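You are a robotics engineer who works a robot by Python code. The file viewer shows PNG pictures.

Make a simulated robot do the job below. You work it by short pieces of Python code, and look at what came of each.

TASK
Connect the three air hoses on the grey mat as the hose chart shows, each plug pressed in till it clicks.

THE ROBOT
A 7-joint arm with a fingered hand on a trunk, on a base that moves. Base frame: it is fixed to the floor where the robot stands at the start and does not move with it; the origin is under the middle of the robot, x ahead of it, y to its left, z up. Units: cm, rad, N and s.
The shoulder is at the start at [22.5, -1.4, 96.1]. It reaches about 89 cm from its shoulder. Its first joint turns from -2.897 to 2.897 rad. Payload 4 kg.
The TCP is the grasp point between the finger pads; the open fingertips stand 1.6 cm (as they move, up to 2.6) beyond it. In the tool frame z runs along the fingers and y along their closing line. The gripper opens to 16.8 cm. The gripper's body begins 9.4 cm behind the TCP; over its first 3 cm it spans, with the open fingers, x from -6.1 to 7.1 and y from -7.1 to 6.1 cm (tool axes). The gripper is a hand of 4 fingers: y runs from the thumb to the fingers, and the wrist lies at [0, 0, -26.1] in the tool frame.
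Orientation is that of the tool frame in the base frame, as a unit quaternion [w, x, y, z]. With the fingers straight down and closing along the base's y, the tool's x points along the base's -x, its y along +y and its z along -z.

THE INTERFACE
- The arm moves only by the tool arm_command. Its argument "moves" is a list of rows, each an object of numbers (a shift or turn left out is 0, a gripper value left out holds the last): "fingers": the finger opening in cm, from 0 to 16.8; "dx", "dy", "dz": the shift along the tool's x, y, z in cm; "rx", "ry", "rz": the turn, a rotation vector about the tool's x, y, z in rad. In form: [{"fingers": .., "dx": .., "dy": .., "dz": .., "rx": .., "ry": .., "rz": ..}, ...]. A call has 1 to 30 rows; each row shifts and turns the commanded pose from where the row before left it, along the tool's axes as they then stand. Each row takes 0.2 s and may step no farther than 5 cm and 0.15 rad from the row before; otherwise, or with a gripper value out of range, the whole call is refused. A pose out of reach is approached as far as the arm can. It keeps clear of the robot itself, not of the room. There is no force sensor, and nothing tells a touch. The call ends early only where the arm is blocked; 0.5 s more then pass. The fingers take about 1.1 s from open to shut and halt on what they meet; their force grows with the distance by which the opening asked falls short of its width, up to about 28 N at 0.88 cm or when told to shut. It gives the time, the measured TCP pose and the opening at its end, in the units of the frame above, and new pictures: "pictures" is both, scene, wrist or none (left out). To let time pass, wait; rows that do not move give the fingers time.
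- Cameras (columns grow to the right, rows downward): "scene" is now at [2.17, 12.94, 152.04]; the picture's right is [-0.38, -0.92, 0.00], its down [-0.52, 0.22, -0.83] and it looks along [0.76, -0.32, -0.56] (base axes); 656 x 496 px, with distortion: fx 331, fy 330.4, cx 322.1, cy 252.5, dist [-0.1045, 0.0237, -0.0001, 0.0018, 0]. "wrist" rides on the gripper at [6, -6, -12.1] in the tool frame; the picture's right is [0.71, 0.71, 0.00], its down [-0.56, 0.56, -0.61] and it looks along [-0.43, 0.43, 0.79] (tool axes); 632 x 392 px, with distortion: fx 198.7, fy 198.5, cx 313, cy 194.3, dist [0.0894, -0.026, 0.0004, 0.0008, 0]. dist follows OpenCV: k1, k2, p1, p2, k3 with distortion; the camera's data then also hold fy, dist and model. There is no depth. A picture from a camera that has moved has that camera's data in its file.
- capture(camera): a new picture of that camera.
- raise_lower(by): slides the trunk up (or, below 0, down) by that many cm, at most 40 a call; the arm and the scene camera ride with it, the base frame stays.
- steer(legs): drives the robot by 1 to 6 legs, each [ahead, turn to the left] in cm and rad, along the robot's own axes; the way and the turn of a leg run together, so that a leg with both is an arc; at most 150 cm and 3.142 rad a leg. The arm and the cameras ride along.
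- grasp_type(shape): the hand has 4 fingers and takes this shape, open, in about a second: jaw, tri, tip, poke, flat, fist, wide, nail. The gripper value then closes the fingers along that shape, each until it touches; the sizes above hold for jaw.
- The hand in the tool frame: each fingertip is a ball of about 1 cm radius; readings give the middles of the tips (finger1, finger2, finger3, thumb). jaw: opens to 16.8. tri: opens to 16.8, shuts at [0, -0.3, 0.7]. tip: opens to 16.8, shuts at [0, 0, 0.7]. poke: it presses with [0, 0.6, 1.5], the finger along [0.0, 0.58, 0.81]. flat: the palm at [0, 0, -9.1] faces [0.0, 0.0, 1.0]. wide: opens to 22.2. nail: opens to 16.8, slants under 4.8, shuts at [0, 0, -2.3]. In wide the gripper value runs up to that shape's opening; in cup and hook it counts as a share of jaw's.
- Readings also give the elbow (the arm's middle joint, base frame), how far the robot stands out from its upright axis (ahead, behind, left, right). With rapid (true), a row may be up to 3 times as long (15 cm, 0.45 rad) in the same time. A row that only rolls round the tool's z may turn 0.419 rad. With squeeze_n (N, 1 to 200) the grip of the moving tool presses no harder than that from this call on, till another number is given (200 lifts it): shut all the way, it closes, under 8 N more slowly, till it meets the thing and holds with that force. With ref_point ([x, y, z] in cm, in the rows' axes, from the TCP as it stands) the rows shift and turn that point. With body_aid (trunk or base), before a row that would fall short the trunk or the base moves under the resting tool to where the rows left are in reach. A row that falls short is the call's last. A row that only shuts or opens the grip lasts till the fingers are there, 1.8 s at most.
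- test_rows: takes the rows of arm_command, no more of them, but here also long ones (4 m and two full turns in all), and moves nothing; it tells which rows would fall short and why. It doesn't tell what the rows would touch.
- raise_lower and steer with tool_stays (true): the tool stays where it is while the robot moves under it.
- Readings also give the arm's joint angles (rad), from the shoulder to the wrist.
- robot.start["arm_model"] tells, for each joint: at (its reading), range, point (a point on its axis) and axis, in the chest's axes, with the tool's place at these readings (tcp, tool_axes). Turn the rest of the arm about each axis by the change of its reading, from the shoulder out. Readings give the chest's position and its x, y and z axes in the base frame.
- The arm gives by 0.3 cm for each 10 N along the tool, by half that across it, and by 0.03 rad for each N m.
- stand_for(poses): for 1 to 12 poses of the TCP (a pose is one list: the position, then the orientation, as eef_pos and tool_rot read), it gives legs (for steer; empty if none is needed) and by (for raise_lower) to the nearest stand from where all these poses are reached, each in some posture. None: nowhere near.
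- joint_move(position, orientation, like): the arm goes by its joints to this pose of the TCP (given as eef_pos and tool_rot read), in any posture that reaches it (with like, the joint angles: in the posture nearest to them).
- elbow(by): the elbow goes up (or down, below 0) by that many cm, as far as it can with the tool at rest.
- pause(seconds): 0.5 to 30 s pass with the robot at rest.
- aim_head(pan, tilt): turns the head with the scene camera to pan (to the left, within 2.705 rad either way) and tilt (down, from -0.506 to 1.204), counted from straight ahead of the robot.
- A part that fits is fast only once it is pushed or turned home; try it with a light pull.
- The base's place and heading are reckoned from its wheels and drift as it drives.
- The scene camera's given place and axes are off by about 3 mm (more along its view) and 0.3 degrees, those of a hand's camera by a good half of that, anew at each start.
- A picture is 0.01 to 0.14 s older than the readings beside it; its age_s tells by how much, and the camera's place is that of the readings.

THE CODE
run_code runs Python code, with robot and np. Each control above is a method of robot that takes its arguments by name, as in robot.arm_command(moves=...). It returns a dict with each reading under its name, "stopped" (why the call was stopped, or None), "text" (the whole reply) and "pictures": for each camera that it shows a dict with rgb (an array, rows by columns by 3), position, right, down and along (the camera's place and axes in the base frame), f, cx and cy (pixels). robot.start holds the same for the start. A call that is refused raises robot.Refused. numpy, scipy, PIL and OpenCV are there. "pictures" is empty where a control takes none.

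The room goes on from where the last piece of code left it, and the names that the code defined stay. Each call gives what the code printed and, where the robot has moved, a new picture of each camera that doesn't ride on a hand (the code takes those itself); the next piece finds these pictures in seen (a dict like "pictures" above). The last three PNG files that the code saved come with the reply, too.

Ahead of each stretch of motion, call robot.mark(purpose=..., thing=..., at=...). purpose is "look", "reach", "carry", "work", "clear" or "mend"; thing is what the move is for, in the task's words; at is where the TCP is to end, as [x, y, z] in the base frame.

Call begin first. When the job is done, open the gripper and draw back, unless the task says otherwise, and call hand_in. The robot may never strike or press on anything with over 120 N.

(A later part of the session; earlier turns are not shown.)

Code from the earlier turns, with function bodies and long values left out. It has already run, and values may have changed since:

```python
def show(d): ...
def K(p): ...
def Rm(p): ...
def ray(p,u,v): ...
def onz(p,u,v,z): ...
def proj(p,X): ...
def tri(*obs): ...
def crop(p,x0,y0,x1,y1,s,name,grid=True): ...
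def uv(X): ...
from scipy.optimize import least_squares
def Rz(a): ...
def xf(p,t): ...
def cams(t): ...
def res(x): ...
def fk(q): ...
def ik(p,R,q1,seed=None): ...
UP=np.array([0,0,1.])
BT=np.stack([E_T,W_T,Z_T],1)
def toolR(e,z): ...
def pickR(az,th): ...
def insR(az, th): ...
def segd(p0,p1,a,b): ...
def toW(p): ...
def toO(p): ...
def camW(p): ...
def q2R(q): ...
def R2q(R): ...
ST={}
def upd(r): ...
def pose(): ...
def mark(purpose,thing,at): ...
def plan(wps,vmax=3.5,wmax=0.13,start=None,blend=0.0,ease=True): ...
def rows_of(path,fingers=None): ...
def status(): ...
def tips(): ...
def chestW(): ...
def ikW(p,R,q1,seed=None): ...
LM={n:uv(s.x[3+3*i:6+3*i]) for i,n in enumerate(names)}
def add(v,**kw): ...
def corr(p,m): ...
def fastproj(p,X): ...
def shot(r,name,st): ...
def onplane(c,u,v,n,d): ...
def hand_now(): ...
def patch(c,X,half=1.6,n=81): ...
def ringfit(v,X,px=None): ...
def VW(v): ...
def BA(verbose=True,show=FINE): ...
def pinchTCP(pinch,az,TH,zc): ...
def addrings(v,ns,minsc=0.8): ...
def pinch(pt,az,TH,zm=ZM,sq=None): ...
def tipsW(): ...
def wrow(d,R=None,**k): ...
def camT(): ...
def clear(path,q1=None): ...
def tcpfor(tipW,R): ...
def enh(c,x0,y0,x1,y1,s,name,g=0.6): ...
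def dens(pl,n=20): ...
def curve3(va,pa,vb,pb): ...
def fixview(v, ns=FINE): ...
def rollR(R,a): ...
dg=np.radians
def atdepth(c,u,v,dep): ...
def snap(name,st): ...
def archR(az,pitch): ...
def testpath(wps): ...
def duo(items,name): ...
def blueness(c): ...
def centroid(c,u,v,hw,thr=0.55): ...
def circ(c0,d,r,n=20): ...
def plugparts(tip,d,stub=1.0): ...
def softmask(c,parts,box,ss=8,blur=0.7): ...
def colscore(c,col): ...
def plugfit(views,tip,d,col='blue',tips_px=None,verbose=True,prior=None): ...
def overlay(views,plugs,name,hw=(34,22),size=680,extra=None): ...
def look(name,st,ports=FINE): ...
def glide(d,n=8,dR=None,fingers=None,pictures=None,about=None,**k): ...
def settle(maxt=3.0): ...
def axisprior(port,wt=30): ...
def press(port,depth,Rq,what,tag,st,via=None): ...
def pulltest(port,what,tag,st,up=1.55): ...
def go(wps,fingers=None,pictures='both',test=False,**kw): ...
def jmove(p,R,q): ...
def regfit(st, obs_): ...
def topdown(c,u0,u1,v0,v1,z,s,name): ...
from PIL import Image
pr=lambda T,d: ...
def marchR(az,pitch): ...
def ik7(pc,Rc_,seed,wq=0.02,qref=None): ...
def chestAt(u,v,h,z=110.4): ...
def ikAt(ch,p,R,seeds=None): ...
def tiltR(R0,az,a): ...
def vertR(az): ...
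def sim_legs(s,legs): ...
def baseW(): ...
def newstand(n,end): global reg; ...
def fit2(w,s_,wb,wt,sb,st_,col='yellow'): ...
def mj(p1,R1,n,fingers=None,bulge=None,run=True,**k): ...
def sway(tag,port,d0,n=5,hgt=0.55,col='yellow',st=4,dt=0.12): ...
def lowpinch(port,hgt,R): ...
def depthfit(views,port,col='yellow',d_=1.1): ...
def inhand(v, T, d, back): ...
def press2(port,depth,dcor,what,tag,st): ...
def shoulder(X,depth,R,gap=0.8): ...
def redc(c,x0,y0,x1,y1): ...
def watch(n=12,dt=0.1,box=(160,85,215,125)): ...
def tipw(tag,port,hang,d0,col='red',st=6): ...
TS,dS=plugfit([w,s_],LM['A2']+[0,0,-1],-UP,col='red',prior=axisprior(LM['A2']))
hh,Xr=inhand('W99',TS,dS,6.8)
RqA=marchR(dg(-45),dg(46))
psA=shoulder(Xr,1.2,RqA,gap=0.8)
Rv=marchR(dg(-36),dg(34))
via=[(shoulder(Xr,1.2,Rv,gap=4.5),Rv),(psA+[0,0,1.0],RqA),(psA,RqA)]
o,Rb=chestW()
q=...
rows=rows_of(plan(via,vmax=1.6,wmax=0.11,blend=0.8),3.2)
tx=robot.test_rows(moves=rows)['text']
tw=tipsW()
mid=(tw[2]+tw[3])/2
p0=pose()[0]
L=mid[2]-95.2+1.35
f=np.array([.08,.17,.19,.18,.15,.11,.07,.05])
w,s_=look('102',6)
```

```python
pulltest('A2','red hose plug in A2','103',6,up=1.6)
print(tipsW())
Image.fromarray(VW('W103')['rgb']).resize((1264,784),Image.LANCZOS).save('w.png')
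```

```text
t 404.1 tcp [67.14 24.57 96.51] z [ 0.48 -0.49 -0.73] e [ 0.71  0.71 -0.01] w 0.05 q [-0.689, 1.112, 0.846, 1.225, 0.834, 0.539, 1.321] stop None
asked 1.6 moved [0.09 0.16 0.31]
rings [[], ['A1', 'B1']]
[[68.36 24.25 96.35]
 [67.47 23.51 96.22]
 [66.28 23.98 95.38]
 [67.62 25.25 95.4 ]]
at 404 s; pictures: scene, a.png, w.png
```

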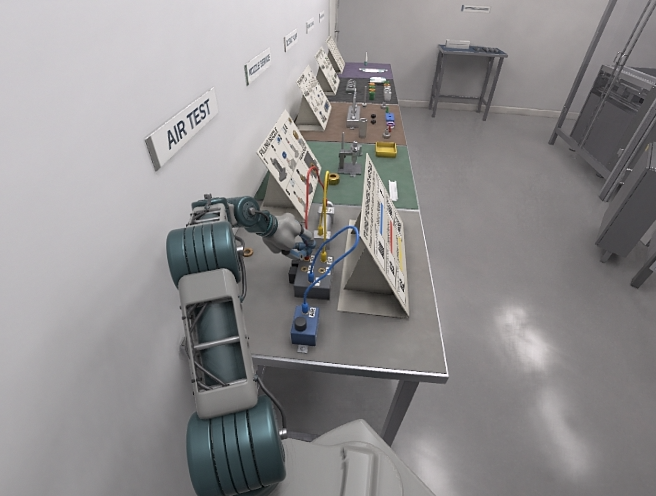

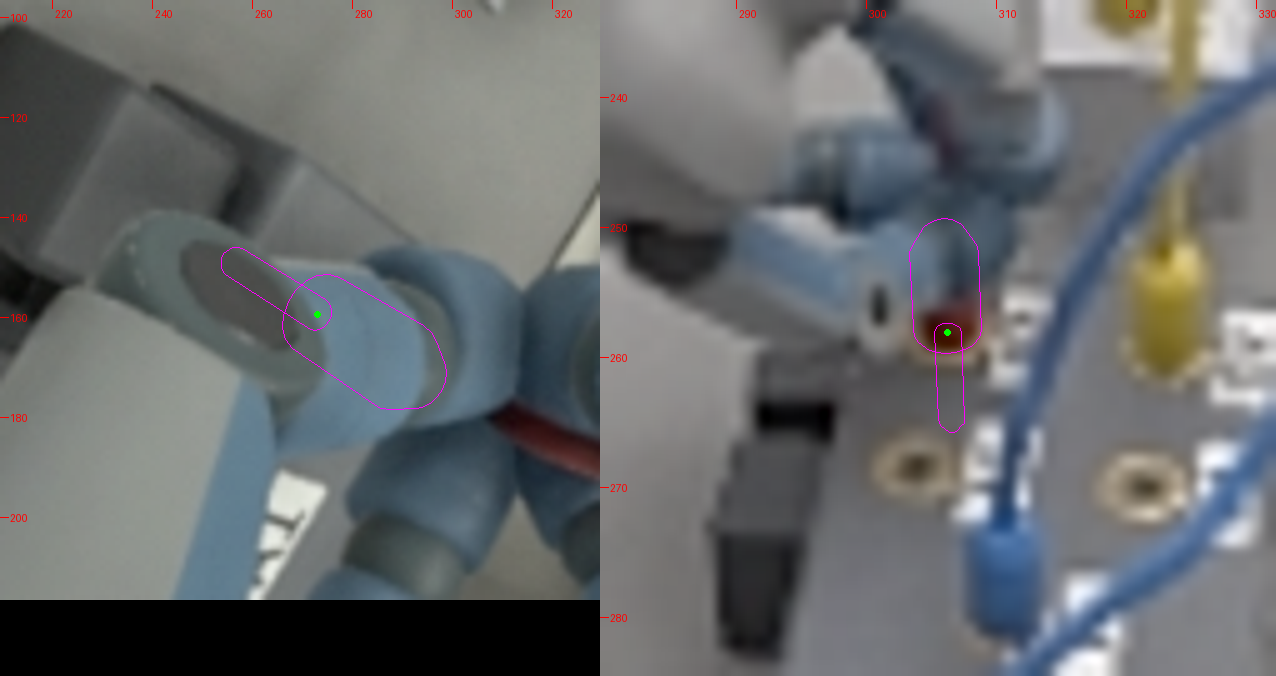

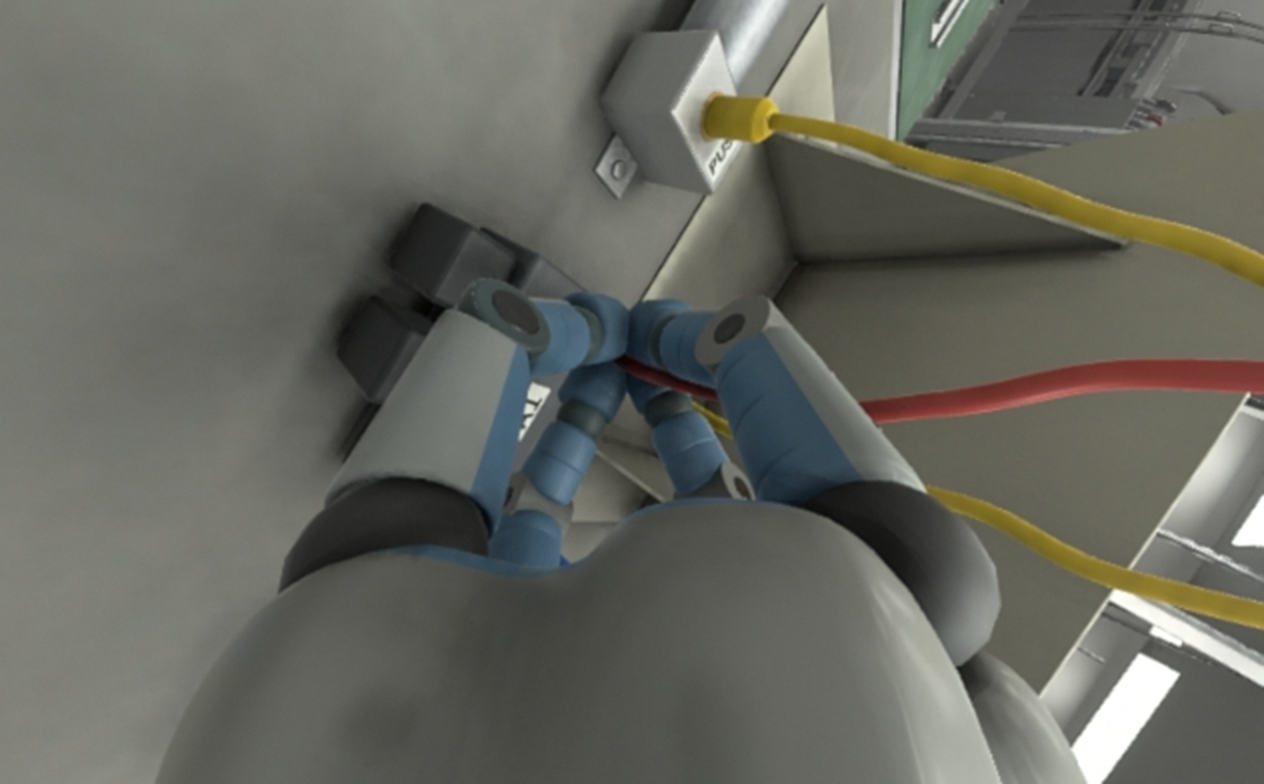

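```python
print(BT); print(chestW()); print([ (j['range']) for j in robot.start['arm_model']['joints']] if 'joints' in robot.start['arm_model'] else robot.start['arm_model'])
print({k:v for k,v in ST.items() if k not in('text','pictures')})
```

```text
[[ 0.71  0.71  0.  ]
 [-0.71  0.71  0.  ]
 [ 0.    0.    1.  ]]
(array([  4.12,   3.49, 110.11]), array([[ 0.68, -0.73,  0.  ],
       [ 0.73,  0.68,  0.  ],
       [-0.  , -0.  ,  1.  ]]))
{'at': [0.08587, -1.24041, -0.17279, 1.37986, 0.0, 1.93452, -0.41626], 'range': [[-2.86234, 2.86234], [-2.35619, 2.35619], [-1.46608, 2.05949], [0.03491, 2.56563], [-1.46608, 1.46608], [-2.00713, 2.00713], [-3.00197, 3.00197]], 'point': [[6.0, -0.01, -15.97], [22.54, -1.43, -7.97], [22.54, -1.43, 0.01], [22.15, -2.32, 26.46], [29.62, 14.59, 37.35], [32.45, 20.99, 40.01], [32.45, 20.99, 33.01]], 'axis': [[0.0, 0.0001, -1.0], [0.0, 0.0001, -1.0], [-0.9146, 0.4043, 0.0], [-0.9146, 0.4043, 0.0], [0.1438, 0.3254, -0.9346], [-0.9146, 0.4043, 0.0], [0.0, 0.0001, -1.0]], 'slides': [False, False, False, False, False, False, False], 'tcp': [32.45, 21.0, 13.93], 'tool_axes': [[-1.0, -0.0001, 0.0], [-0.0001, 1.0, 0.0001], [0.0, 0.0001, -1.0]]}
{'stopped': None, 'time_s': 404.1, 'eef_pos': [41.54, -24.63, 96.51], 'tool_rot': [0.315, 0.906, -0.209, 0.192], 'gripper_width': 0.05, 'shape': 'jaw', 'fingertips': [[0.94, 0.04, 0.86], [0.0, 0.73, 0.89], [-1.37, 0.07, 0.7], [-0.02, -1.19, 0.71]], 'joint angles': [-0.689, 1.112, 0.846, 1.225, 0.834, 0.539, 1.321], 'elbow': [11.45, -0.56, 124.9], 'trunk travel left (down, up)': [-58.9, 0.1], 'robot x, y, heading': [-24.77, -15.74, 0.362], 'stands out': [70.4, 26.2, 26.7, 34.1], 'chest position': [-24.31, -15.68, 110.11], 'chest axes': [[0.9358, 0.3524, -0.0003], [-0.3524, 0.9358, -0.0001], [0.0003, 0.0002, 1.0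]], 'head pan, tilt': [-0.698, 0.719], "joints allow a turn about the tool's z of": [2.269, -4.538], 'out of reach, approached as far as the arm can': 'row 8 (row 8: joint 5 at its end (1 is at the shoulder); short by 0.6 cm and 0.017 rad)', 'cut short': 'leg 4, 6', 'stopped in leg 4': "the robot was blocked (the scanner: something stands in the base's way); the commanded pose is now the measured one"}
at 404 s; pictures: none, as the robot has not moved
```

```python
o,Rb=chestW();qn=np.array(ST['joint angles'])
def rollR(az,pitch,roll): return marchR(az,pitch)@Rz(roll)
CAM=np.array([6,-6,-12.1])
for r in(0,90,-90):
    R=rollR(dg(-45),dg(46),dg(r));print(r,R@CAM)
for az in(-17,-25,-32,-38,-45,-52):
  for pt in(40,46,52):
    R=marchR(dg(az),dg(pt))
    for zz in (98.6,95.0):
        p=np.array([92.9,21.9,zz]);q,err,m=ik7(Rb.T@(p-o),Rb.T@R,qn);P=fk(q)[2]@Rb.T+o
        print(az,pt,zz,np.round(q,2),round(err,2),round(m,2),'J5',np.round(P[4],1),'J6',np.round(P[5],1),'elb',np.round(P[3],1))
```

```text
0 [ 0.06 11.94  8.7 ]
90 [-1.63  1.63 14.6 ]
-90 [-10.26  10.26   2.81]
-17 40 98.6 [0.12 0.46 1.16 0.6  0.47 0.53 0.9 ] 0.0 0.56 J5 [ 66.6  29.5 116.6] J6 [ 73.8  27.7 115.4] elb [ 45.8  24.5 117.2]
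-17 40 95.0 [0.1  0.49 1.22 0.62 0.44 0.46 0.93] 0.0 0.58 J5 [ 66.7  29.4 113.6] J6 [ 73.8  27.7 111.8] elb [ 45.9  24.6 115.7]
-17 46 98.6 [0.4  0.11 1.23 0.41 0.57 0.75 0.84] 0.0 0.37 J5 [ 68.3  29.1 117.8] J6 [ 75.6  27.2 117.4] elb [ 48.   22.6 115.6]
-17 46 95.0 [0.29 0.26 1.25 0.48 0.49 0.66 0.9 ] 0.0 0.45 J5 [ 68.4  28.9 114.9] J6 [ 75.6  27.2 113.8] elb [ 47.7  23.2 114.8]
-17 52 98.6 [ 0.5  -0.    1.23  0.36  0.57  0.87  0.83] 1.35 0.32 J5 [ 68.8  27.7 118.7] J6 [ 76.   25.9 118.6] elb [ 48.6  21.1 115.5]
-17 52 95.0 [ 0.51 -0.01  1.3   0.34  0.54  0.83  0.86] 0.91 0.31 J5 [ 69.2  27.8 115.7] J6 [ 76.5  26.1 115.2] elb [ 49.   21.1 113.7]
-25 40 98.6 [ 0.42 -0.01  1.29  0.37  0.78  0.63  0.87] 0.46 0.33 J5 [ 67.4  32.8 115.7] J6 [ 74.3  30.  115.2] elb [ 47.7  24.4 113.9]
-25 40 95.0 [ 0.43 -0.01  1.36  0.36  0.75  0.59  0.92] 0.17 0.32 J5 [ 67.6  32.8 112.5] J6 [ 74.6  30.2 111.7] elb [ 47.9  24.5 112. ]
-25 46 98.6 [ 0.45 -0.01  1.25  0.38  0.73  0.74  0.87] 1.55 0.34 J5 [ 67.8  31.2 117.2] J6 [ 74.8  28.6 116.8] elb [ 47.9  23.4 114.9]
-25 46 95.0 [ 0.45 -0.01  1.32  0.36  0.7   0.7   0.92] 1.17 0.33 J5 [ 68.2  31.3 114.1] J6 [ 75.2  28.8 113.4] elb [ 48.2  23.4 113. ]
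-25 52 98.6 [ 0.48 -0.    1.23  0.38  0.67  0.84  0.89] 2.75 0.35 J5 [ 68.2  29.5 118.4] J6 [ 75.3  27.1 118.1] elb [ 48.2  22.3 115.6]
-25 52 95.0 [ 0.48 -0.01  1.3   0.37  0.65  0.81  0.93] 2.3 0.33 J5 [ 68.7  29.6 115.4] J6 [ 75.8  27.3 114.8] elb [ 48.5  22.3 113.8]
-32 40 98.6 [ 0.4  -0.01  1.29  0.38  0.86  0.61  0.93] 2.23 0.35 J5 [ 66.8  34.1 115.2] J6 [ 73.6  30.9 114.7] elb [ 47.3  25.3 113.9]
-32 40 95.0 [ 0.41 -0.01  1.36  0.37  0.83  0.58  0.98] 1.95 0.34 J5 [ 67.1  34.1 112.2] J6 [ 73.9  31.1 111.3] elb [ 47.5  25.3 112. ]
-32 46 98.6 [ 0.43 -0.01  1.25  0.4   0.81  0.72  0.93] 3.12 0.36 J5 [ 67.3  32.5 116.8] J6 [ 74.1  29.5 116.4] elb [ 47.6  24.2 114.9]
-32 46 95.0 [ 0.43 -0.01  1.32  0.38  0.78  0.69  0.98] 2.75 0.35 J5 [ 67.7  32.5 113.8] J6 [ 74.5  29.7 113.1] elb [ 47.9  24.3 113. ]
-32 52 98.6 [ 0.46 -0.01  1.22  0.4   0.75  0.82  0.95] 4.11 0.37 J5 [ 67.8  30.8 118. ] J6 [ 74.7  28.  117.7] elb [ 47.9  23.1 115.6]
-32 52 95.0 [ 0.46 -0.01  1.29  0.39  0.73  0.79  0.99] 3.66 0.35 J5 [ 68.2  30.8 115.1] J6 [ 75.2  28.2 114.5] elb [ 48.2  23.1 113.9]
-38 40 98.6 [ 0.39 -0.01  1.29  0.4   0.92  0.6   0.98] 3.83 0.36 J5 [ 66.4  35.  114.9] J6 [ 73.   31.5 114.4] elb [ 47.   25.9 113.8]
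-38 40 95.0 [ 0.39 -0.01  1.36  0.38  0.9   0.57  1.03] 3.56 0.35 J5 [ 66.7  35.  111.9] J6 [ 73.3  31.7 111.1] elb [ 47.3  25.9 112. ]
-38 46 98.6 [ 0.41 -0.01  1.25  0.41  0.87  0.7   0.98] 4.55 0.37 J5 [ 66.9  33.4 116.5] J6 [ 73.6  30.1 116. ] elb [ 47.3  24.8 114.8]
-38 46 95.0 [ 0.42 -0.01  1.32  0.39  0.84  0.68  1.03] 4.18 0.36 J5 [ 67.3  33.4 113.5] J6 [ 74.   30.3 112.8] elb [ 47.6  24.8 113.1]
-38 52 98.6 [ 0.44 -0.01  1.22  0.42  0.81  0.8   1.  ] 5.36 0.38 J5 [ 67.5  31.6 117.8] J6 [ 74.3  28.5 117.4] elb [ 47.7  23.6 115.7]
-38 52 95.0 [ 0.45 -0.01  1.29  0.4   0.78  0.78  1.05] 4.92 0.37 J5 [ 67.9  31.7 114.9] J6 [ 74.7  28.8 114.3] elb [ 48.   23.7 113.9]
-45 40 98.6 [ 0.38 -0.01  1.29  0.41  0.98  0.59  1.03] 5.78 0.37 J5 [ 66.1  35.8 114.6] J6 [ 72.5  32.  114.1] elb [ 46.8  26.4 113.8]
-45 40 95.0 [ 0.38 -0.01  1.36  0.4   0.96  0.57  1.08] 5.51 0.36 J5 [ 66.3  35.8 111.7] J6 [ 72.8  32.2 110.9] elb [ 47.   26.4 112.1]
-45 46 98.6 [ 0.4  -0.01  1.25  0.42  0.93  0.69  1.05] 6.3 0.39 J5 [ 66.6  34.3 116.2] J6 [ 73.1  30.6 115.7] elb [ 47.1  25.4 114.9]
-45 46 95.0 [ 0.41 -0.01  1.32  0.41  0.9   0.67  1.1 ] 5.93 0.37 J5 [ 66.9  34.3 113.3] J6 [ 73.5  30.8 112.6] elb [ 47.4  25.4 113.1]
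-45 52 98.6 [ 0.43 -0.01  1.22  0.43  0.87  0.79  1.07] 6.9 0.4 J5 [ 67.1  32.5 117.5] J6 [ 73.8  29.1 117.1] elb [ 47.4  24.2 115.7]
-45 52 95.0 [ 0.44 -0.01  1.29  0.42  0.84  0.77  1.12] 6.45 0.38 J5 [ 67.5  32.5 114.7] J6 [ 74.2  29.3 114. ] elb [ 47.8  24.2 114. ]
-52 40 98.6 [ 0.37 -0.01  1.29  0.42  1.04  0.59  1.09] 7.79 0.39 J5 [ 65.8  36.5 114.4] J6 [ 72.   32.4 113.8] elb [ 46.6  26.9 113.9]
-52 40 95.0 [ 0.37 -0.02  1.36  0.41  1.01  0.58  1.15] 7.51 0.38 J5 [ 66.   36.4 111.6] J6 [ 72.3  32.5 110.8] elb [ 46.8  26.8 112.2]
-52 46 98.6 [ 0.39 -0.01  1.25  0.44  0.99  0.69  1.11] 8.11 0.4 J5 [ 66.3  34.9 115.9] J6 [ 72.7  31.  115.4] elb [ 46.9  25.8 114.9]
-52 46 95.0 [ 0.4  -0.02  1.32  0.42  0.96  0.67  1.16] 7.74 0.39 J5 [ 66.6  34.9 113.1] J6 [ 73.1  31.1 112.4] elb [ 47.2  25.8 113.2]
-52 52 98.6 [ 0.42 -0.01  1.22  0.45  0.92  0.79  1.14] 8.5 0.42 J5 [ 66.9  33.1 117.3] J6 [ 73.4  29.4 116.9] elb [ 47.2  24.6 115.8]
-52 52 95.0 [ 0.43 -0.02  1.28  0.43  0.89  0.77  1.19] 8.05 0.4 J5 [ 67.3  33.1 114.6] J6 [ 73.8  29.6 113.9] elb [ 47.6  24.6 114.1]
at 404 s; pictures: none, as the robot has not moved
```

```python
s_=VW('S103');w=VW('W103');p,R=pose()
from PIL import ImageDraw
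x0,y0,x1,y1=220,150,370,290;sc=8
im=enh(s_,x0,y0,x1,y1,sc,'tmp.jpg',0.75);dr=ImageDraw.Draw(im)
for X,c in((p+R@CAM,(0,255,0)),(p+R@[0,0,-26.1],(255,0,255)),(p+R@[0,0,-14.5],(255,0,255)),(p+R@[0,0,-9.1],(255,0,255)),(LM['PULL'],(0,255,255)),(np.array([90.8,36.8,105]),(255,0,0))):
    q=(fastproj(s_,X)[0]-[x0,y0]+0.5)*sc;dr.ellipse([q[0]-4,q[1]-4,q[0]+4,q[1]+4],fill=c)
im.save('a.png');print(s_['position'],np.linalg.norm(s_['position']-(p+R@CAM))/331)
# knuckle of the thumb in the tool frame
for px in((258,158),(365,163)):
    o_,d_=ray(w,*px);ot=R.T@(o_-p);dt=R.T@d_
    print([ (ot+dt*(1.0-ot[0])/dt[0]).round(2), (ot+dt*(-1.0-ot[1])/dt[1]).round(2)])
```

```text
[ -3.72  11.27 157.15] 0.2764644524797981
[array([ 1.  , -4.62, -4.05]), array([-12.39,  -1.  ,  18.66])]
[array([ 1.  ,  9.72, 13.62]), array([ 4.32, -1.  , -4.12])]
at 404 s; pictures: a.png
```

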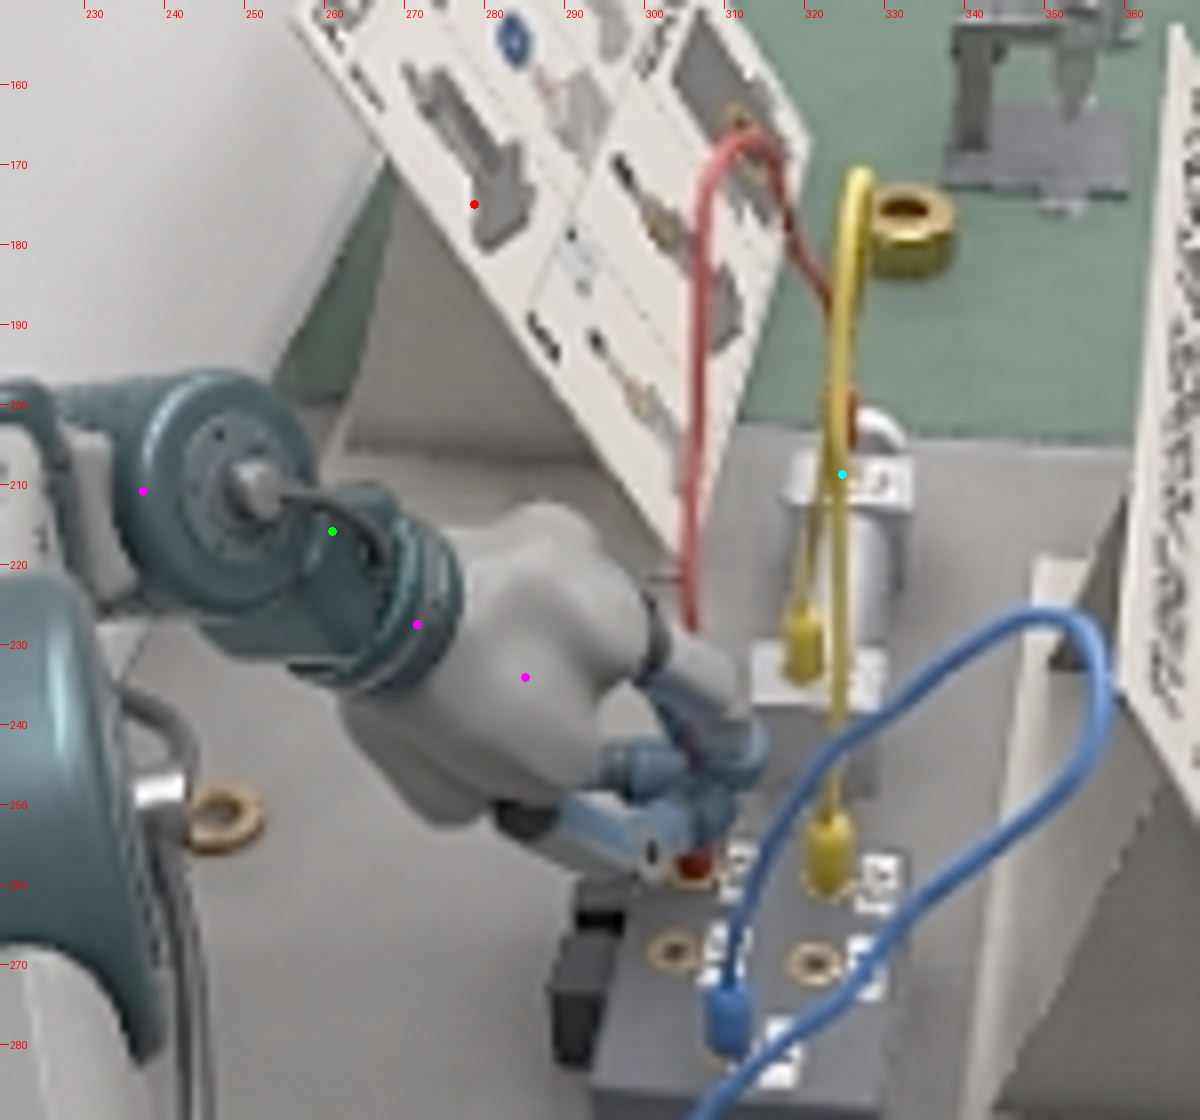

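```python
p,R=pose();p0=p+[0,0,-0.3]
wps=[(np.array([63.9,27.7,97.6]),marchR(dg(-40),dg(45))),(np.array([64.6,30.8,99.8]),marchR(dg(-26),dg(40)))]
path=plan(wps,vmax=1.7,wmax=0.08,start=(p0,R),blend=0.8)
q=qn.copy()
for pp,RR in path:
    q,err,m=ik7(Rb.T@(pp-o),Rb.T@RR,q);P=fk(q)[2]@Rb.T+o;print(np.round(pp,1),np.round(q,2),round(err,2),round(m,2),'J5',np.round(P[4],1),'J6',np.round(P[5],1),'elb',np.round(P[3],1))
rows=[wrow([0,0,-0.35]),{'fingers':4.8}]+rows_of(path)
tx=robot.test_rows(moves=rows)['text'];print(tx[:200])
for px in((304,221),(290,200),(275,178),(258,152)):
    o_,d_=ray(s_,*px);print(px,(o_+d_*(91-o_[0])/d_[0]).round(1))
```

```text
[67.1 24.6 96.2] [-0.69  1.11  0.85  1.22  0.83  0.54  1.32] 0.0 0.63 J5 [ 48.4  40.7 117.6] J6 [ 54.6  37.3 115.2] elb [ 29.7  32.9 124.7]
[66.7 25.  96.4] [-0.71  1.13  0.84  1.24  0.83  0.53  1.33] 0.0 0.64 J5 [ 47.6  41.  117.8] J6 [ 53.9  37.6 115.3] elb [ 29.1  33.1 125. ]
[65.8 25.9 96.8] [-0.75  1.15  0.81  1.28  0.83  0.51  1.33] 0.0 0.64 J5 [ 46.2  41.5 118.1] J6 [ 52.5  38.3 115.6] elb [ 27.9  33.3 125.5]
[64.7 26.9 97.3] [-0.8   1.18  0.79  1.32  0.82  0.49  1.34] 0.0 0.65 J5 [ 44.6  42.1 118.4] J6 [ 50.9  39.  115.8] elb [ 26.5  33.5 126.1]
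[64.1 27.9 97.8] [-0.84  1.2   0.76  1.35  0.8   0.46  1.34] 0.0 0.66 J5 [ 43.2  42.4 118.8] J6 [ 49.6  39.5 116.1] elb [ 25.3  33.6 126.6]
[64.1 28.8 98.4] [-0.88  1.23  0.74  1.38  0.77  0.41  1.32] 0.0 0.69 J5 [ 42.1  42.3 119.1] J6 [ 48.6  39.7 116.2] elb [ 24.4  33.4 127.1]
[64.3 29.7 99. ] [-0.9   1.26  0.72  1.42  0.74  0.36  1.29] 0.0 0.73 J5 [ 41.2  42.1 119.3] J6 [ 47.7  39.7 116.4] elb [ 23.5  33.2 127.6]
[64.5 30.4 99.5] [-0.93  1.28  0.7   1.44  0.71  0.32  1.27] 0.0 0.76 J5 [ 40.5  41.8 119.6] J6 [ 47.   39.6 116.5] elb [ 22.8  33.  127.9]
[64.6 30.8 99.8] [-0.94  1.29  0.69  1.46  0.69  0.29  1.25] 0.0 0.78 J5 [ 40.2  41.6 119.7] J6 [ 46.6  39.6 116.6] elb [ 22.5  32.8 128.1]
every row is in reach
fingertips at the last pose, as now bent (base frame): [[43.1, -18.5, 100.0], [42.2, -19.3, 99.9], [41.2, -18.7, 98.8], [42.7, -17.6, 98.9]]
(304, 221) [91.  29.2 86.9]
(290, 200) [91.  33.7 95.5]
(275, 178) [ 91.   38.3 103.7]
(258, 152) [ 91.   42.9 112.7]
at 404 s; pictures: scene
```

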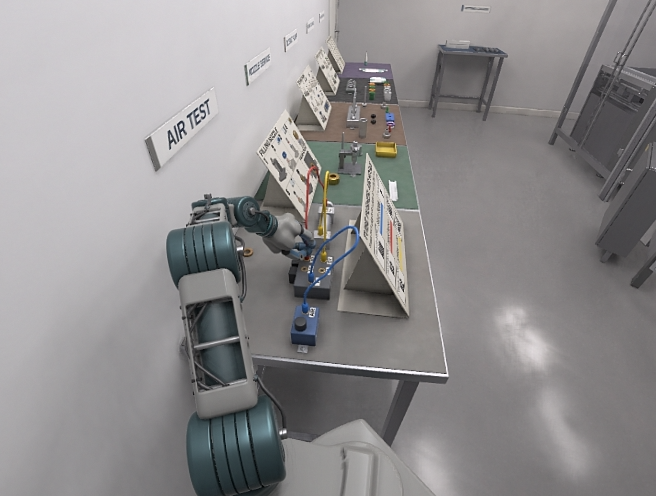

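```python
wps=[(np.array([63.9,27.5,97.6]),marchR(dg(-36),dg(45))),(np.array([64.8,30.4,99.8]),marchR(dg(-24),dg(40)))]
path=plan(wps,vmax=1.9,wmax=0.09,start=(p0,R),blend=0.8)
rows=[wrow([0,0,-0.35]),{'fingers':4.8}]+rows_of(path)
tx=robot.test_rows(moves=rows)['text'];assert tx.startswith('every row'),tx
mark('clear','red hose plug in A2',wps[-1][0])
r=upd(robot.arm_command(moves=rows));status()
w,s_=look('104',6)
Image.fromarray(w['rgb']).resize((1264,784),Image.LANCZOS).save('w.png')
enh(s_,220,150,370,290,7,'b.png',0.75)
T,d=depthfit([w,s_],'A2','red',3.0)
overlay([w,s_],[(T,d)],'a.png',(50,20),extra=[LM['A2']])
```

```text
t 407.0 tcp [64.92 30.28 99.94] z [ 0.71 -0.31 -0.63] e [ 0.4   0.91 -0.  ] w 4.84 q [-0.946, 1.325, 0.661, 1.501, 0.646, 0.243, 1.232] stop None
rings [['A1'], ['B1']]
tip [66.81 24.48 88.32] dir [-0.02  0.01 -1.  ] lean 1.5
A2 [-0.05  0.04 -3.06]
at 407 s; pictures: scene, w.png, b.png, a.png
```

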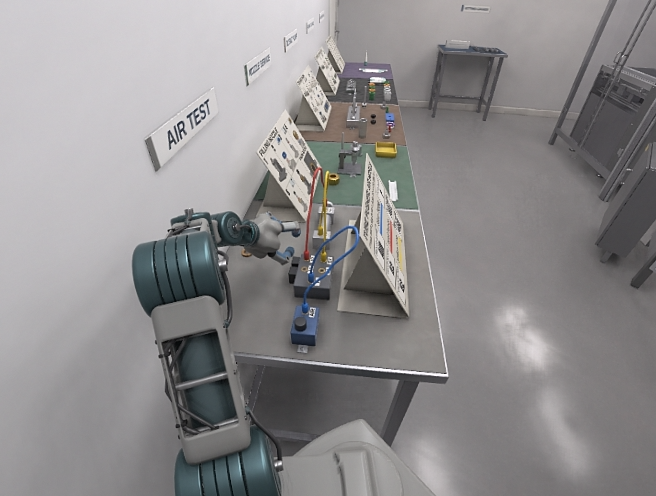

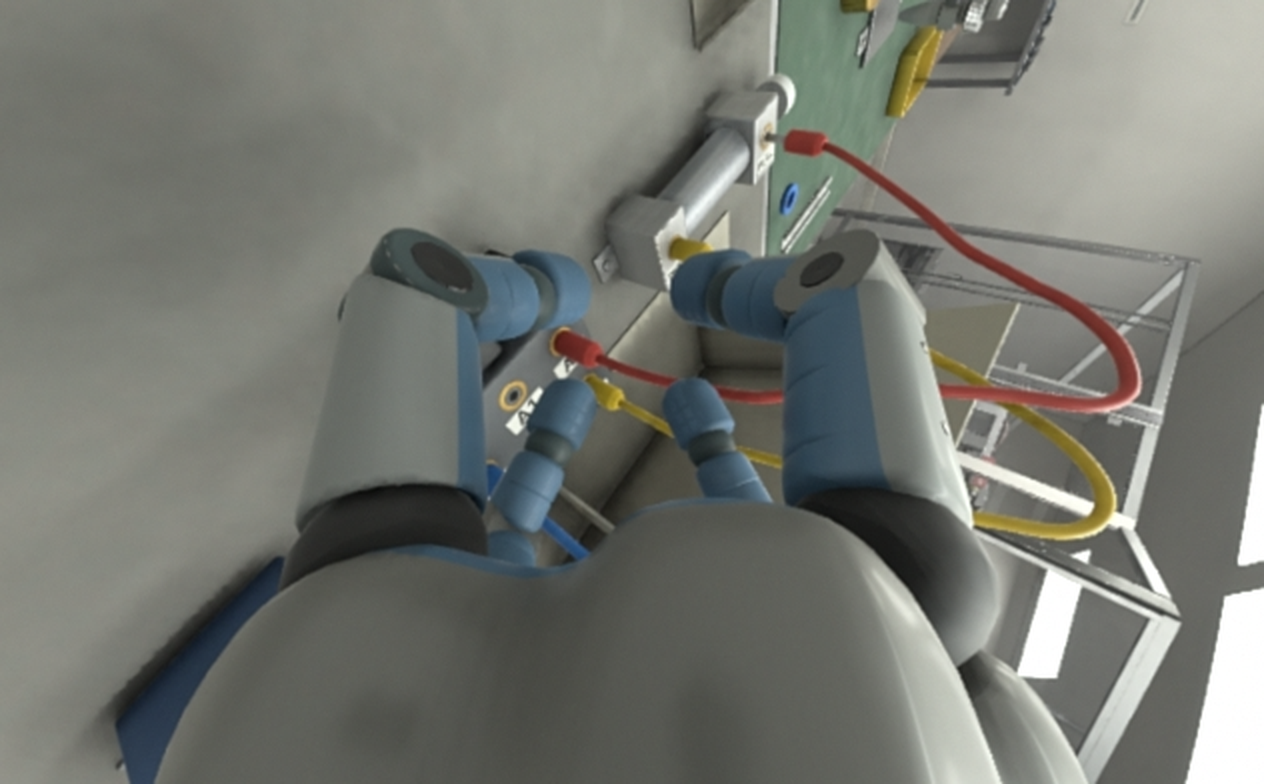

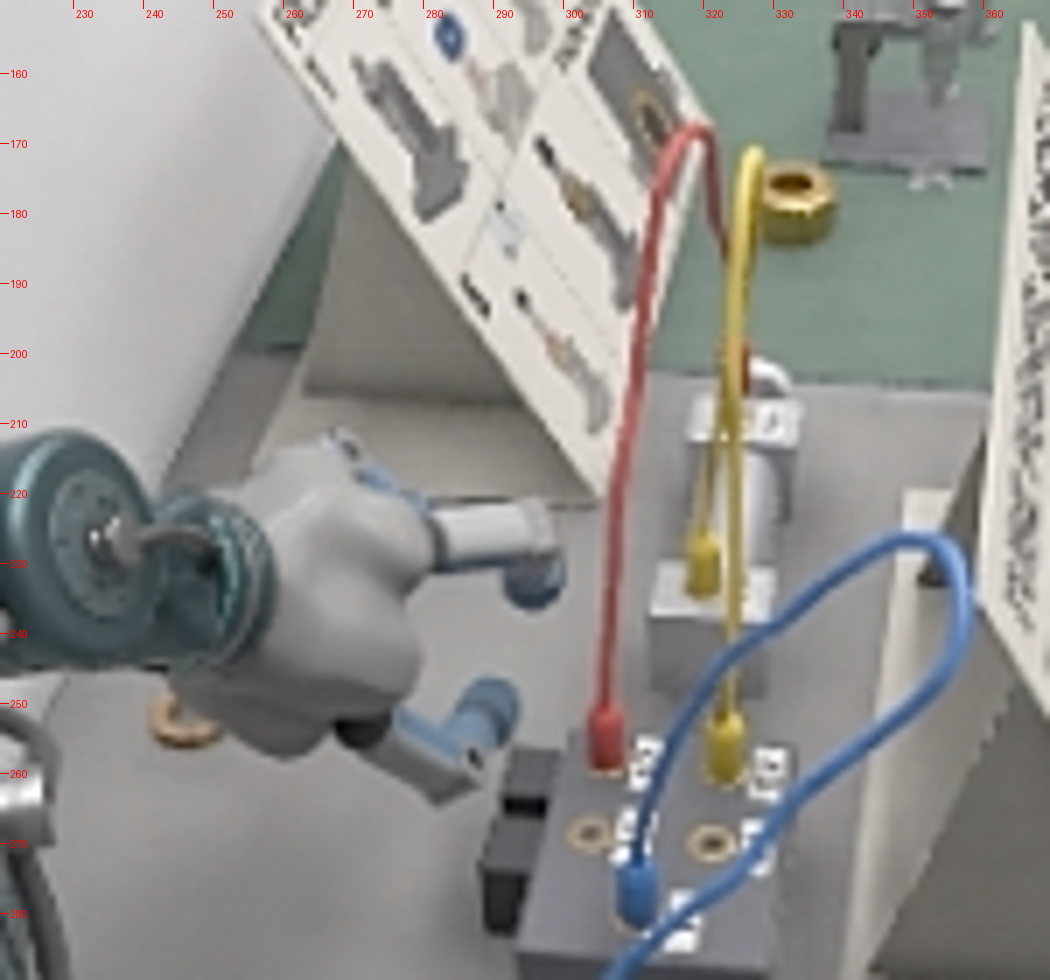

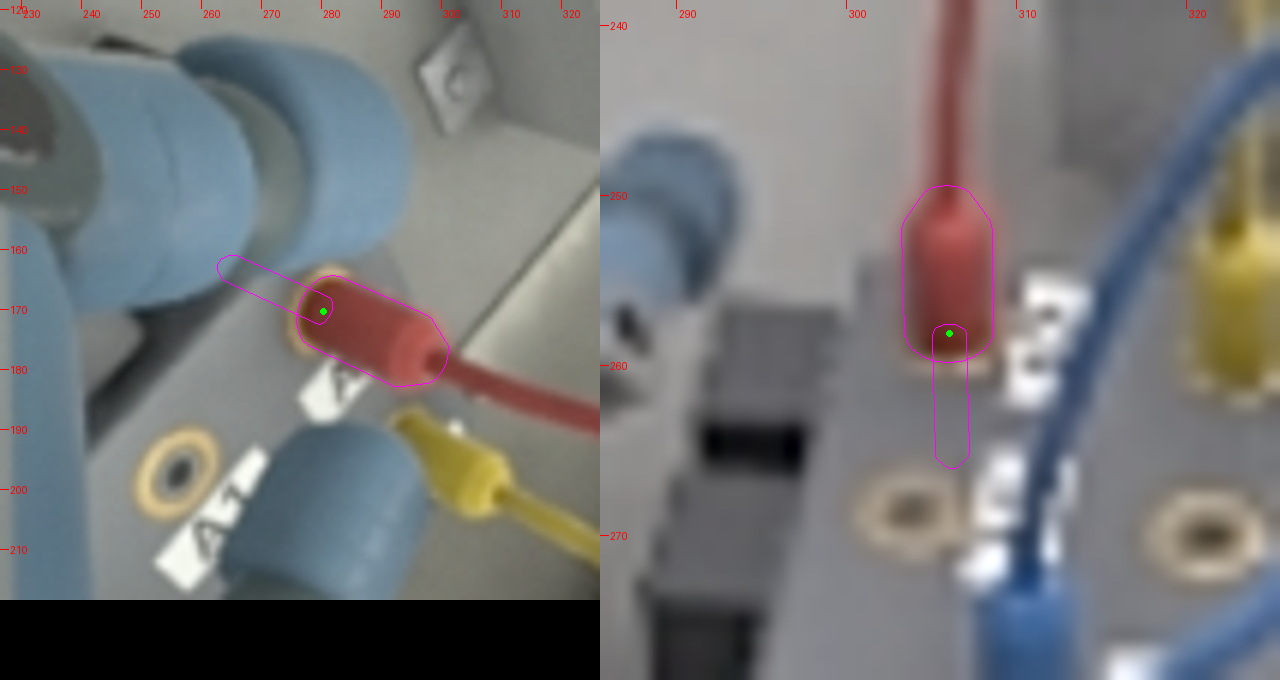

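```python
from scipy.interpolate import CubicSpline
from scipy.spatial import cKDTree
def poly(P,n=600):
    P=np.array(P,float);s=np.r_[0,np.cumsum(np.linalg.norm(np.diff(P,axis=0),axis=1))];return CubicSpline(s,P)(np.linspace(0,s[-1],n))
pw=poly(np.array([(825,147),(870,175),(915,208),(960,246),(1010,275),(1060,298),(1100,328),(1128,365),(1130,390),(1115,404),(1080,404),(1020,398),(950,392),(860,394),(780,397),(740,395),(670,381),(605,361)])/2-0.25,1500)
ps_=poly([(325,199),(324.3,192),(323,186),(321.2,178),(320.3,171.5),(318.5,168.5),(316,170.5),(313.2,178),(311,190),(309,210),(307,230),(306,250)],1500)
tw,ts=cKDTree(pw),cKDTree(ps_)
A=np.array([92.8,21.9,96.5]);B=np.array([66.85,24.45,94.5]);t=np.linspace(0,np.pi,11)[1:-1]
X0=np.stack([79.8+13*np.cos(t),23.2-1.3*np.cos(t)+1.0*np.sin(t),95.5+16*np.sin(t)**0.7],1)
def curve(x,n=80): return CubicSpline(np.arange(11),np.vstack([A,x.reshape(-1,3),B]))(np.linspace(0,10,n))
def f(x):
    C=curve(x);P=np.vstack([A,x.reshape(-1,3),B]);L=np.linalg.norm(np.diff(P,axis=0),axis=1)
    return np.r_[tw.query(fastproj(w,C))[0]*0.5,ts.query(fastproj(s_,C))[0],np.diff(L)*2,np.diff(P,3,axis=0).ravel()*0.5]
sol=least_squares(f,X0.ravel(),diff_step=1e-3);RED=curve(sol.x);print(np.round(RED[::5],1),np.abs(sol.fun[:160]).mean(),np.linalg.norm(np.diff(RED,axis=0),axis=1).sum())
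Tp,dp=plugfit([w],LM['PULL']+[0,0,-0.9],-UP,col='red',prior=axisprior(LM['PULL']));print(Tp-LM['PULL'])
overlay([w,s_],[(Tp,dp)],'a.png',(30,20),extra=[LM['PULL']])
```

```text
[[ 92.8  21.9  96.5]
 [ 90.8  21.7  98.9]
 [ 89.1  21.7 101.4]
 [ 87.2  21.8 103.8]
 [ 85.3  21.8 106. ]
 [ 83.5  21.8 108.3]
 [ 82.2  21.9 110.7]
 [ 80.8  22.  112.9]
 [ 78.8  22.2 114.4]
 [ 76.4  22.6 114.9]
 [ 74.6  23.1 113.4]
 [ 73.3  23.5 110.4]
 [ 71.6  23.7 107.4]
 [ 69.7  23.8 104.4]
 [ 68.2  24.  101.1]
 [ 67.3  24.3  97.5]] 0.1859201555252562 48.71677072200706
tip [92.85 22.01 90.15] dir [-0.05  0.11 -0.99] lean 6.7
[-0.06  0.14 -1.29]
at 407 s; pictures: a.png
```

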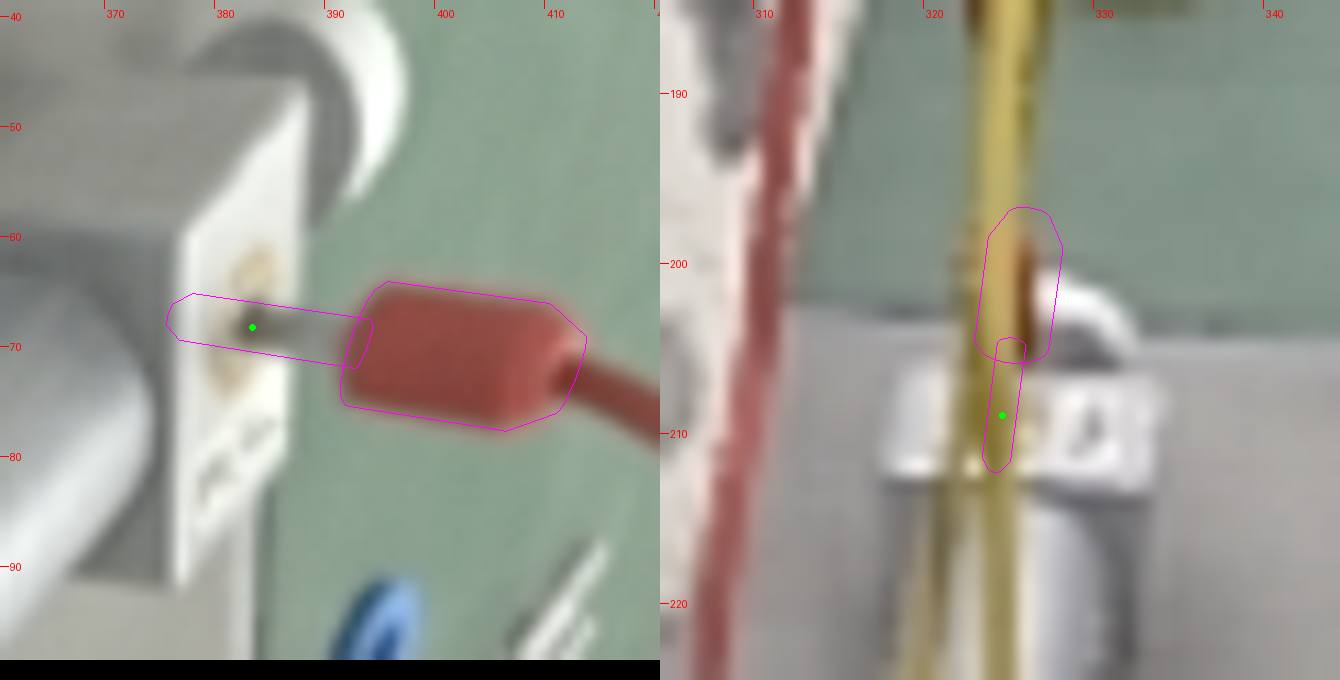

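```python
p,R=pose()
for px in((220,133),(410.5,134)):
    o_,d_=ray(w,*px);ot=R.T@(o_-p);dt=R.T@d_
    print([ (ot+dt*(1.0-ot[0])/dt[0]).round(2), (ot+dt*(-1.0-ot[1])/dt[1]).round(2)])
print(ST['fingertips'])
# yellow loop
pwy=poly(np.array([(712,255),(820,303),(935,358),(990,388),(1045,422),(1090,462),(1106,500),(1097,522),(1060,530),(975,521),(880,495),(780,461),(740,454),(670,430),(622,403)])/2-0.25,1500)
psy=poly([(320,226),(321,214),(322.5,200),(324.3,185),(326,174),(327,171.5),(327.3,175),(326,190),(324.7,210),(324.3,230),(323.8,251)],1500)
tw,ts=cKDTree(pwy),cKDTree(psy)
A=np.array([78.96,21.88,94.4]);B=np.array([66.87,19.45,94.4])
X0=np.stack([72.9+6.5*np.cos(t),20.6+1.2*np.cos(t),94.4+19*np.sin(t)**0.7],1)
sol=least_squares(f,X0.ravel(),diff_step=1e-3);YEL=curve(sol.x);print(np.round(YEL[::5],1),np.abs(sol.fun[:160]).mean())
# chart's left edge from both views
o_,d_=ray(w,349.5,23);print('chart corner on mat',[ (o_+d_*(z-o_[2])/d_[2]).round(1) for z in(85,86,87)], tri((w,349.5,23),(s_,304,221)))
for px in((304,221),(290,200),(275,178),(258,152)):
    o_,d_=ray(s_,*px);print(px,[(o_+d_*(u-o_[0])/d_[0]).round(1) for u in(89,91,93)])
```

```text
[array([ 1.  , -6.3 , -4.55]), array([ 56.62,  -1.  , -95.57])]
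[array([  1.  , -50.47, -83.97]), array([ 6.38, -1.  , -4.75])]
[[3.3, 0.02, 0.73], [-0.01, 3.43, 0.74], [-3.41, -0.02, 0.66], [-0.01, -3.27, 0.56]]
[[ 79.   21.9  94.4]
 [ 78.7  21.5  97.9]
 [ 78.3  21.2 101.3]
 [ 77.9  20.9 104.6]
 [ 77.3  20.5 107.7]
 [ 76.7  20.2 110.6]
 [ 76.1  19.9 113.3]
 [ 74.7  19.5 115.5]
 [ 72.9  19.2 116.5]
 [ 71.1  19.4 115.4]
 [ 69.8  19.6 113.1]
 [ 69.   19.8 110.5]
 [ 68.4  20.1 107.5]
 [ 67.8  19.9 104.4]
 [ 67.2  19.3 101. ]
 [ 66.8  19.   97.5]] 0.2502486322341979
chart corner on mat [array([93.7, 27.7, 85. ]), array([92.2, 28.3, 86. ]), array([90.7, 29. , 87. ])] (array([90.64, 29.01, 87.15]), [0.08, 0.08])
(304, 221) [array([89. , 28.7, 88.5]), array([91. , 29.1, 87. ]), array([93. , 29.5, 85.5])]
(290, 200) [array([89. , 33.2, 96.8]), array([91. , 33.6, 95.5]), array([93. , 34.1, 94.2])]
(275, 178) [array([ 89. ,  37.6, 104.9]), array([ 91. ,  38.2, 103.8]), array([ 93. ,  38.7, 102.7])]
(258, 152) [array([ 89. ,  42.2, 113.7]), array([ 91. ,  42.8, 112.8]), array([ 93. ,  43.5, 111.8])]
at 407 s; pictures: none, as the robot has not moved
```

```python
def handpts(op):
    rt=1+op/2;rk=4.5+0.77*op/2;zk=-4.1-0.24*op/2;F=[]
    for a in((1,0),(0,1),(-1,0),(0,-1)):
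        a=np.array([*a,0.]);tip=a*rt+[0,0,.7];kn=a*rk+[0,0,zk];ba=a*4.3+[0,0,-9.8]
        F+=[np.r_[tip+(kn-tip)*s,1.0+0.2*s] for s in np.linspace(0,1,6)]+[np.r_[kn+(ba-kn)*s,1.25] for s in np.linspace(0.2,0.8,4)]
    Bd=[np.r_[np.array([*a,0.])*4.1+[0,0,z],2.0] for a in((1,0),(0,1),(-1,0),(0,-1)) for z in(-10.5,-12.5)]
    Bd+=[np.r_[np.array([*a,0.])*1.6+[0,0,z],2.5] for a in((1,1),(-1,1),(-1,-1),(1,-1)) for z in(-11.6,-13.5)]
    Bd+=[np.r_[0,0,z,3.8] for z in(-17,-20,-23)]+[np.r_[0,0,-26.1,5.0]]
    return np.array(F),np.array(Bd),np.array([[6,-6,-12.1,2.2],[4.5,-4.5,-13.5,2.0]])
CH=np.array([[u,29.0+0.53*(z-87.15),z] for u in np.arange(90.6,104,0.7) for z in np.arange(87.15,115,0.7)])
tCH=cKDTree(CH);tR=cKDTree(poly(RED,300));tY=cKDTree(poly(YEL,300));tP=cKDTree([[92.88,21.88,z] for z in np.linspace(93.6,95.4,8)]+[[78.96,21.88,z] for z in np.linspace(92,93.6,8)])
def clear(p,R,op):
    out={};F,Bd,Cm=handpts(op)
    def dm(S,t,r): return float((t.query(p+S[:,:3]@R.T)[0]-S[:,3]-r).min())
    Al=np.vstack([F,Bd,Cm])
    return np.array([dm(F,tR,.3),dm(Bd,tR,.3),dm(Al,tY,.3),dm(Al,tCH,0),dm(Al,tP,.95)])
def rel(p,R):
    H=(RED-p)@(R@BT);k=np.argmax(H[:,2]<-9.5);H=H[:45]
    return [np.round([np.interp(-z,-H[:,2],H[:,0]),np.interp(-z,-H[:,2],H[:,1])],1).tolist() for z in(0.7,-4.8,-9.5,-14)]
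for az,pt in((-17,46),(-20,42),(-23,39),(-26,35)):
    R1=marchR(dg(az),dg(pt));pf=shoulder(np.array([92.8,21.88]),1.2,R1)
    q,err,m=ik7(Rb.T@(pf-o),Rb.T@R1,np.array([0.3,0.2,1.2,0.5,0.6,0.6,0.9]))
    print(az,pt,pf.round(1),q.round(2),round(err,2),'clear',clear(pf,R1,4.5).round(1),clear(pf-[0,0,2.8],R1,0).round(1),rel(pf,R1))
    for bk in(2,4,6,8,10):
        pp=pf-bk*np.array([np.cos(dg(az)),np.sin(dg(az)),0]);print('     ',bk,pp.round(1),clear(pp,R1,7).round(1),rel(pp,R1))
```

```text
-17 46 [93.2 21.8 98.3] [ 0.48 -0.    1.26  0.35  0.61  0.77  0.82] 0.05 clear [ 1.  -2.6  2.1  4.8  0.6] [ 0.3 -1.1  1.6  3.6 -1.2] [[-0.1, -1.5], [-1.2, -0.7], [-2.0, -0.2], [-2.9, 0.4]]
      2 [91.3 22.3 98.3] [ 0.9 -1.2  0.7  5.2  2.7] [[-0.5, 0.1], [-1.4, 1.0], [-2.3, 1.3], [-3.0, 2.2]]
      4 [89.4 22.9 98.3] [-0.4 -2.1  0.1  5.5  3.3] [[-0.8, 1.7], [-1.6, 2.6], [-2.6, 2.9], [-3.2, 4.1]]
      6 [87.5 23.5 98.3] [-0.3 -0.4 -1.1  5.9  2.4] [[-1.0, 3.4], [-1.9, 4.1], [-2.8, 4.6], [-3.3, 5.8]]
      8 [85.5 24.1 98.3] [ 0.7  0.1 -1.1  6.8  1.5] [[-1.2, 5.1], [-2.2, 5.6], [-3.0, 6.4], [-3.5, 7.3]]
      10 [83.6 24.7 98.3] [ 1.7 -0.4 -1.   7.6  0.7] [[-1.4, 6.7], [-2.5, 7.2], [-3.1, 8.3], [-3.7, 8.6]]
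-20 42 [93.1 21.8 98.3] [0.32 0.18 1.22 0.49 0.6  0.63 0.89] 0.0 clear [ 1.  -1.7  1.8  4.2  0.6] [-0.1 -2.1  1.3  3.1 -1.2] [[-0.1, -1.5], [-1.4, -0.2], [-2.4, 0.7], [-3.4, 1.6]]
      2 [91.2 22.5 98.3] [ 0.  -1.8  0.9  4.7  2.7] [[-0.6, 0.1], [-1.7, 1.5], [-2.7, 2.2], [-3.6, 3.5]]
      4 [89.3 23.1 98.3] [-1.  -1.1  0.4  5.1  2.7] [[-0.9, 1.8], [-2.0, 3.1], [-3.1, 3.8], [-3.8, 5.4]]
      6 [87.5 23.8 98.3] [-0.1  0.6 -1.1  5.4  1.9] [[-1.2, 3.5], [-2.3, 4.6], [-3.4, 5.6], [-4.0, 7.1]]
      8 [85.6 24.5 98.3] [ 0.8  1.1 -0.8  6.2  1.3] [[-1.5, 5.2], [-2.7, 6.2], [-3.6, 7.5], [-4.3, 8.5]]
      10 [83.7 25.2 98.3] [ 1.9  0.5 -0.3  7.3  0.7] [[-1.8, 6.9], [-3.0, 7.8], [-3.8, 9.4], [-4.6, 9.4]]
-23 39 [93.  21.8 98.3] [0.32 0.15 1.25 0.46 0.68 0.57 0.9 ] 0.0 clear [ 0.7 -1.2  1.9  3.6  0.5] [-0.6 -1.7  1.4  2.5 -1.2] [[-0.1, -1.5], [-1.6, 0.1], [-2.8, 1.3], [-3.9, 2.6]]
      2 [91.2 22.6 98.3] [-0.7 -1.7  1.4  4.2  2.6] [[-0.6, 0.2], [-2.0, 1.9], [-3.2, 2.9], [-4.2, 4.6]]
      4 [89.3 23.3 98.3] [-0.8 -0.2  0.4  4.6  2.2] [[-1.1, 1.9], [-2.3, 3.5], [-3.6, 4.6], [-4.4, 6.5]]
      6 [87.5 24.1 98.3] [-0.   1.5 -0.8  5.   1.6] [[-1.5, 3.7], [-2.7, 5.1], [-3.9, 6.5], [-4.7, 8.1]]
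      8 [85.7 24.9 98.3] [ 0.9  1.9 -0.1  5.7  1.2] [[-1.8, 5.4], [-3.2, 6.6], [-4.2, 8.4], [-5.1, 9.3]]
      10 [83.8 25.7 98.3] [2.  1.4 0.4 6.8 0.9] [[-2.1, 7.1], [-3.6, 8.3], [-4.5, 10.3], [-5.5, 10.0]]
-26 35 [92.9 21.8 98.3] [0.32 0.11 1.29 0.43 0.78 0.5  0.92] 0.0 clear [-0.2 -1.5  2.1  2.9  0.5] [-0.6 -0.9  1.7  1.9 -1.2] [[-0.1, -1.5], [-1.9, 0.6], [-3.2, 2.2], [-4.5, 4.0]]
      2 [91.1 22.7 98.3] [-1.4 -0.8  1.8  3.6  2.5] [[-0.7, 0.2], [-2.3, 2.4], [-3.7, 3.8], [-4.8, 6.1]]
      4 [89.3 23.6 98.3] [-0.6  0.8  0.6  4.1  1.7] [[-1.3, 2.0], [-2.7, 4.1], [-4.2, 5.6], [-5.1, 7.9]]
      6 [87.5 24.4 98.3] [ 0.1  2.6 -0.2  4.6  1.3] [[-1.7, 3.9], [-3.3, 5.7], [-4.5, 7.7], [-5.6, 9.3]]
      8 [85.7 25.3 98.3] [1.1 2.8 0.5 5.1 1.2] [[-2.1, 5.6], [-3.8, 7.3], [-4.9, 9.7], [-6.1, 10.2]]
      10 [84.  26.2 98.3] [2.5 2.3 1.1 6.2 1.3] [[-2.6, 7.3], [-4.2, 9.2], [-5.2, 11.4], [-6.4, 10.9]]
at 407 s; pictures: none, as the robot has not moved
```

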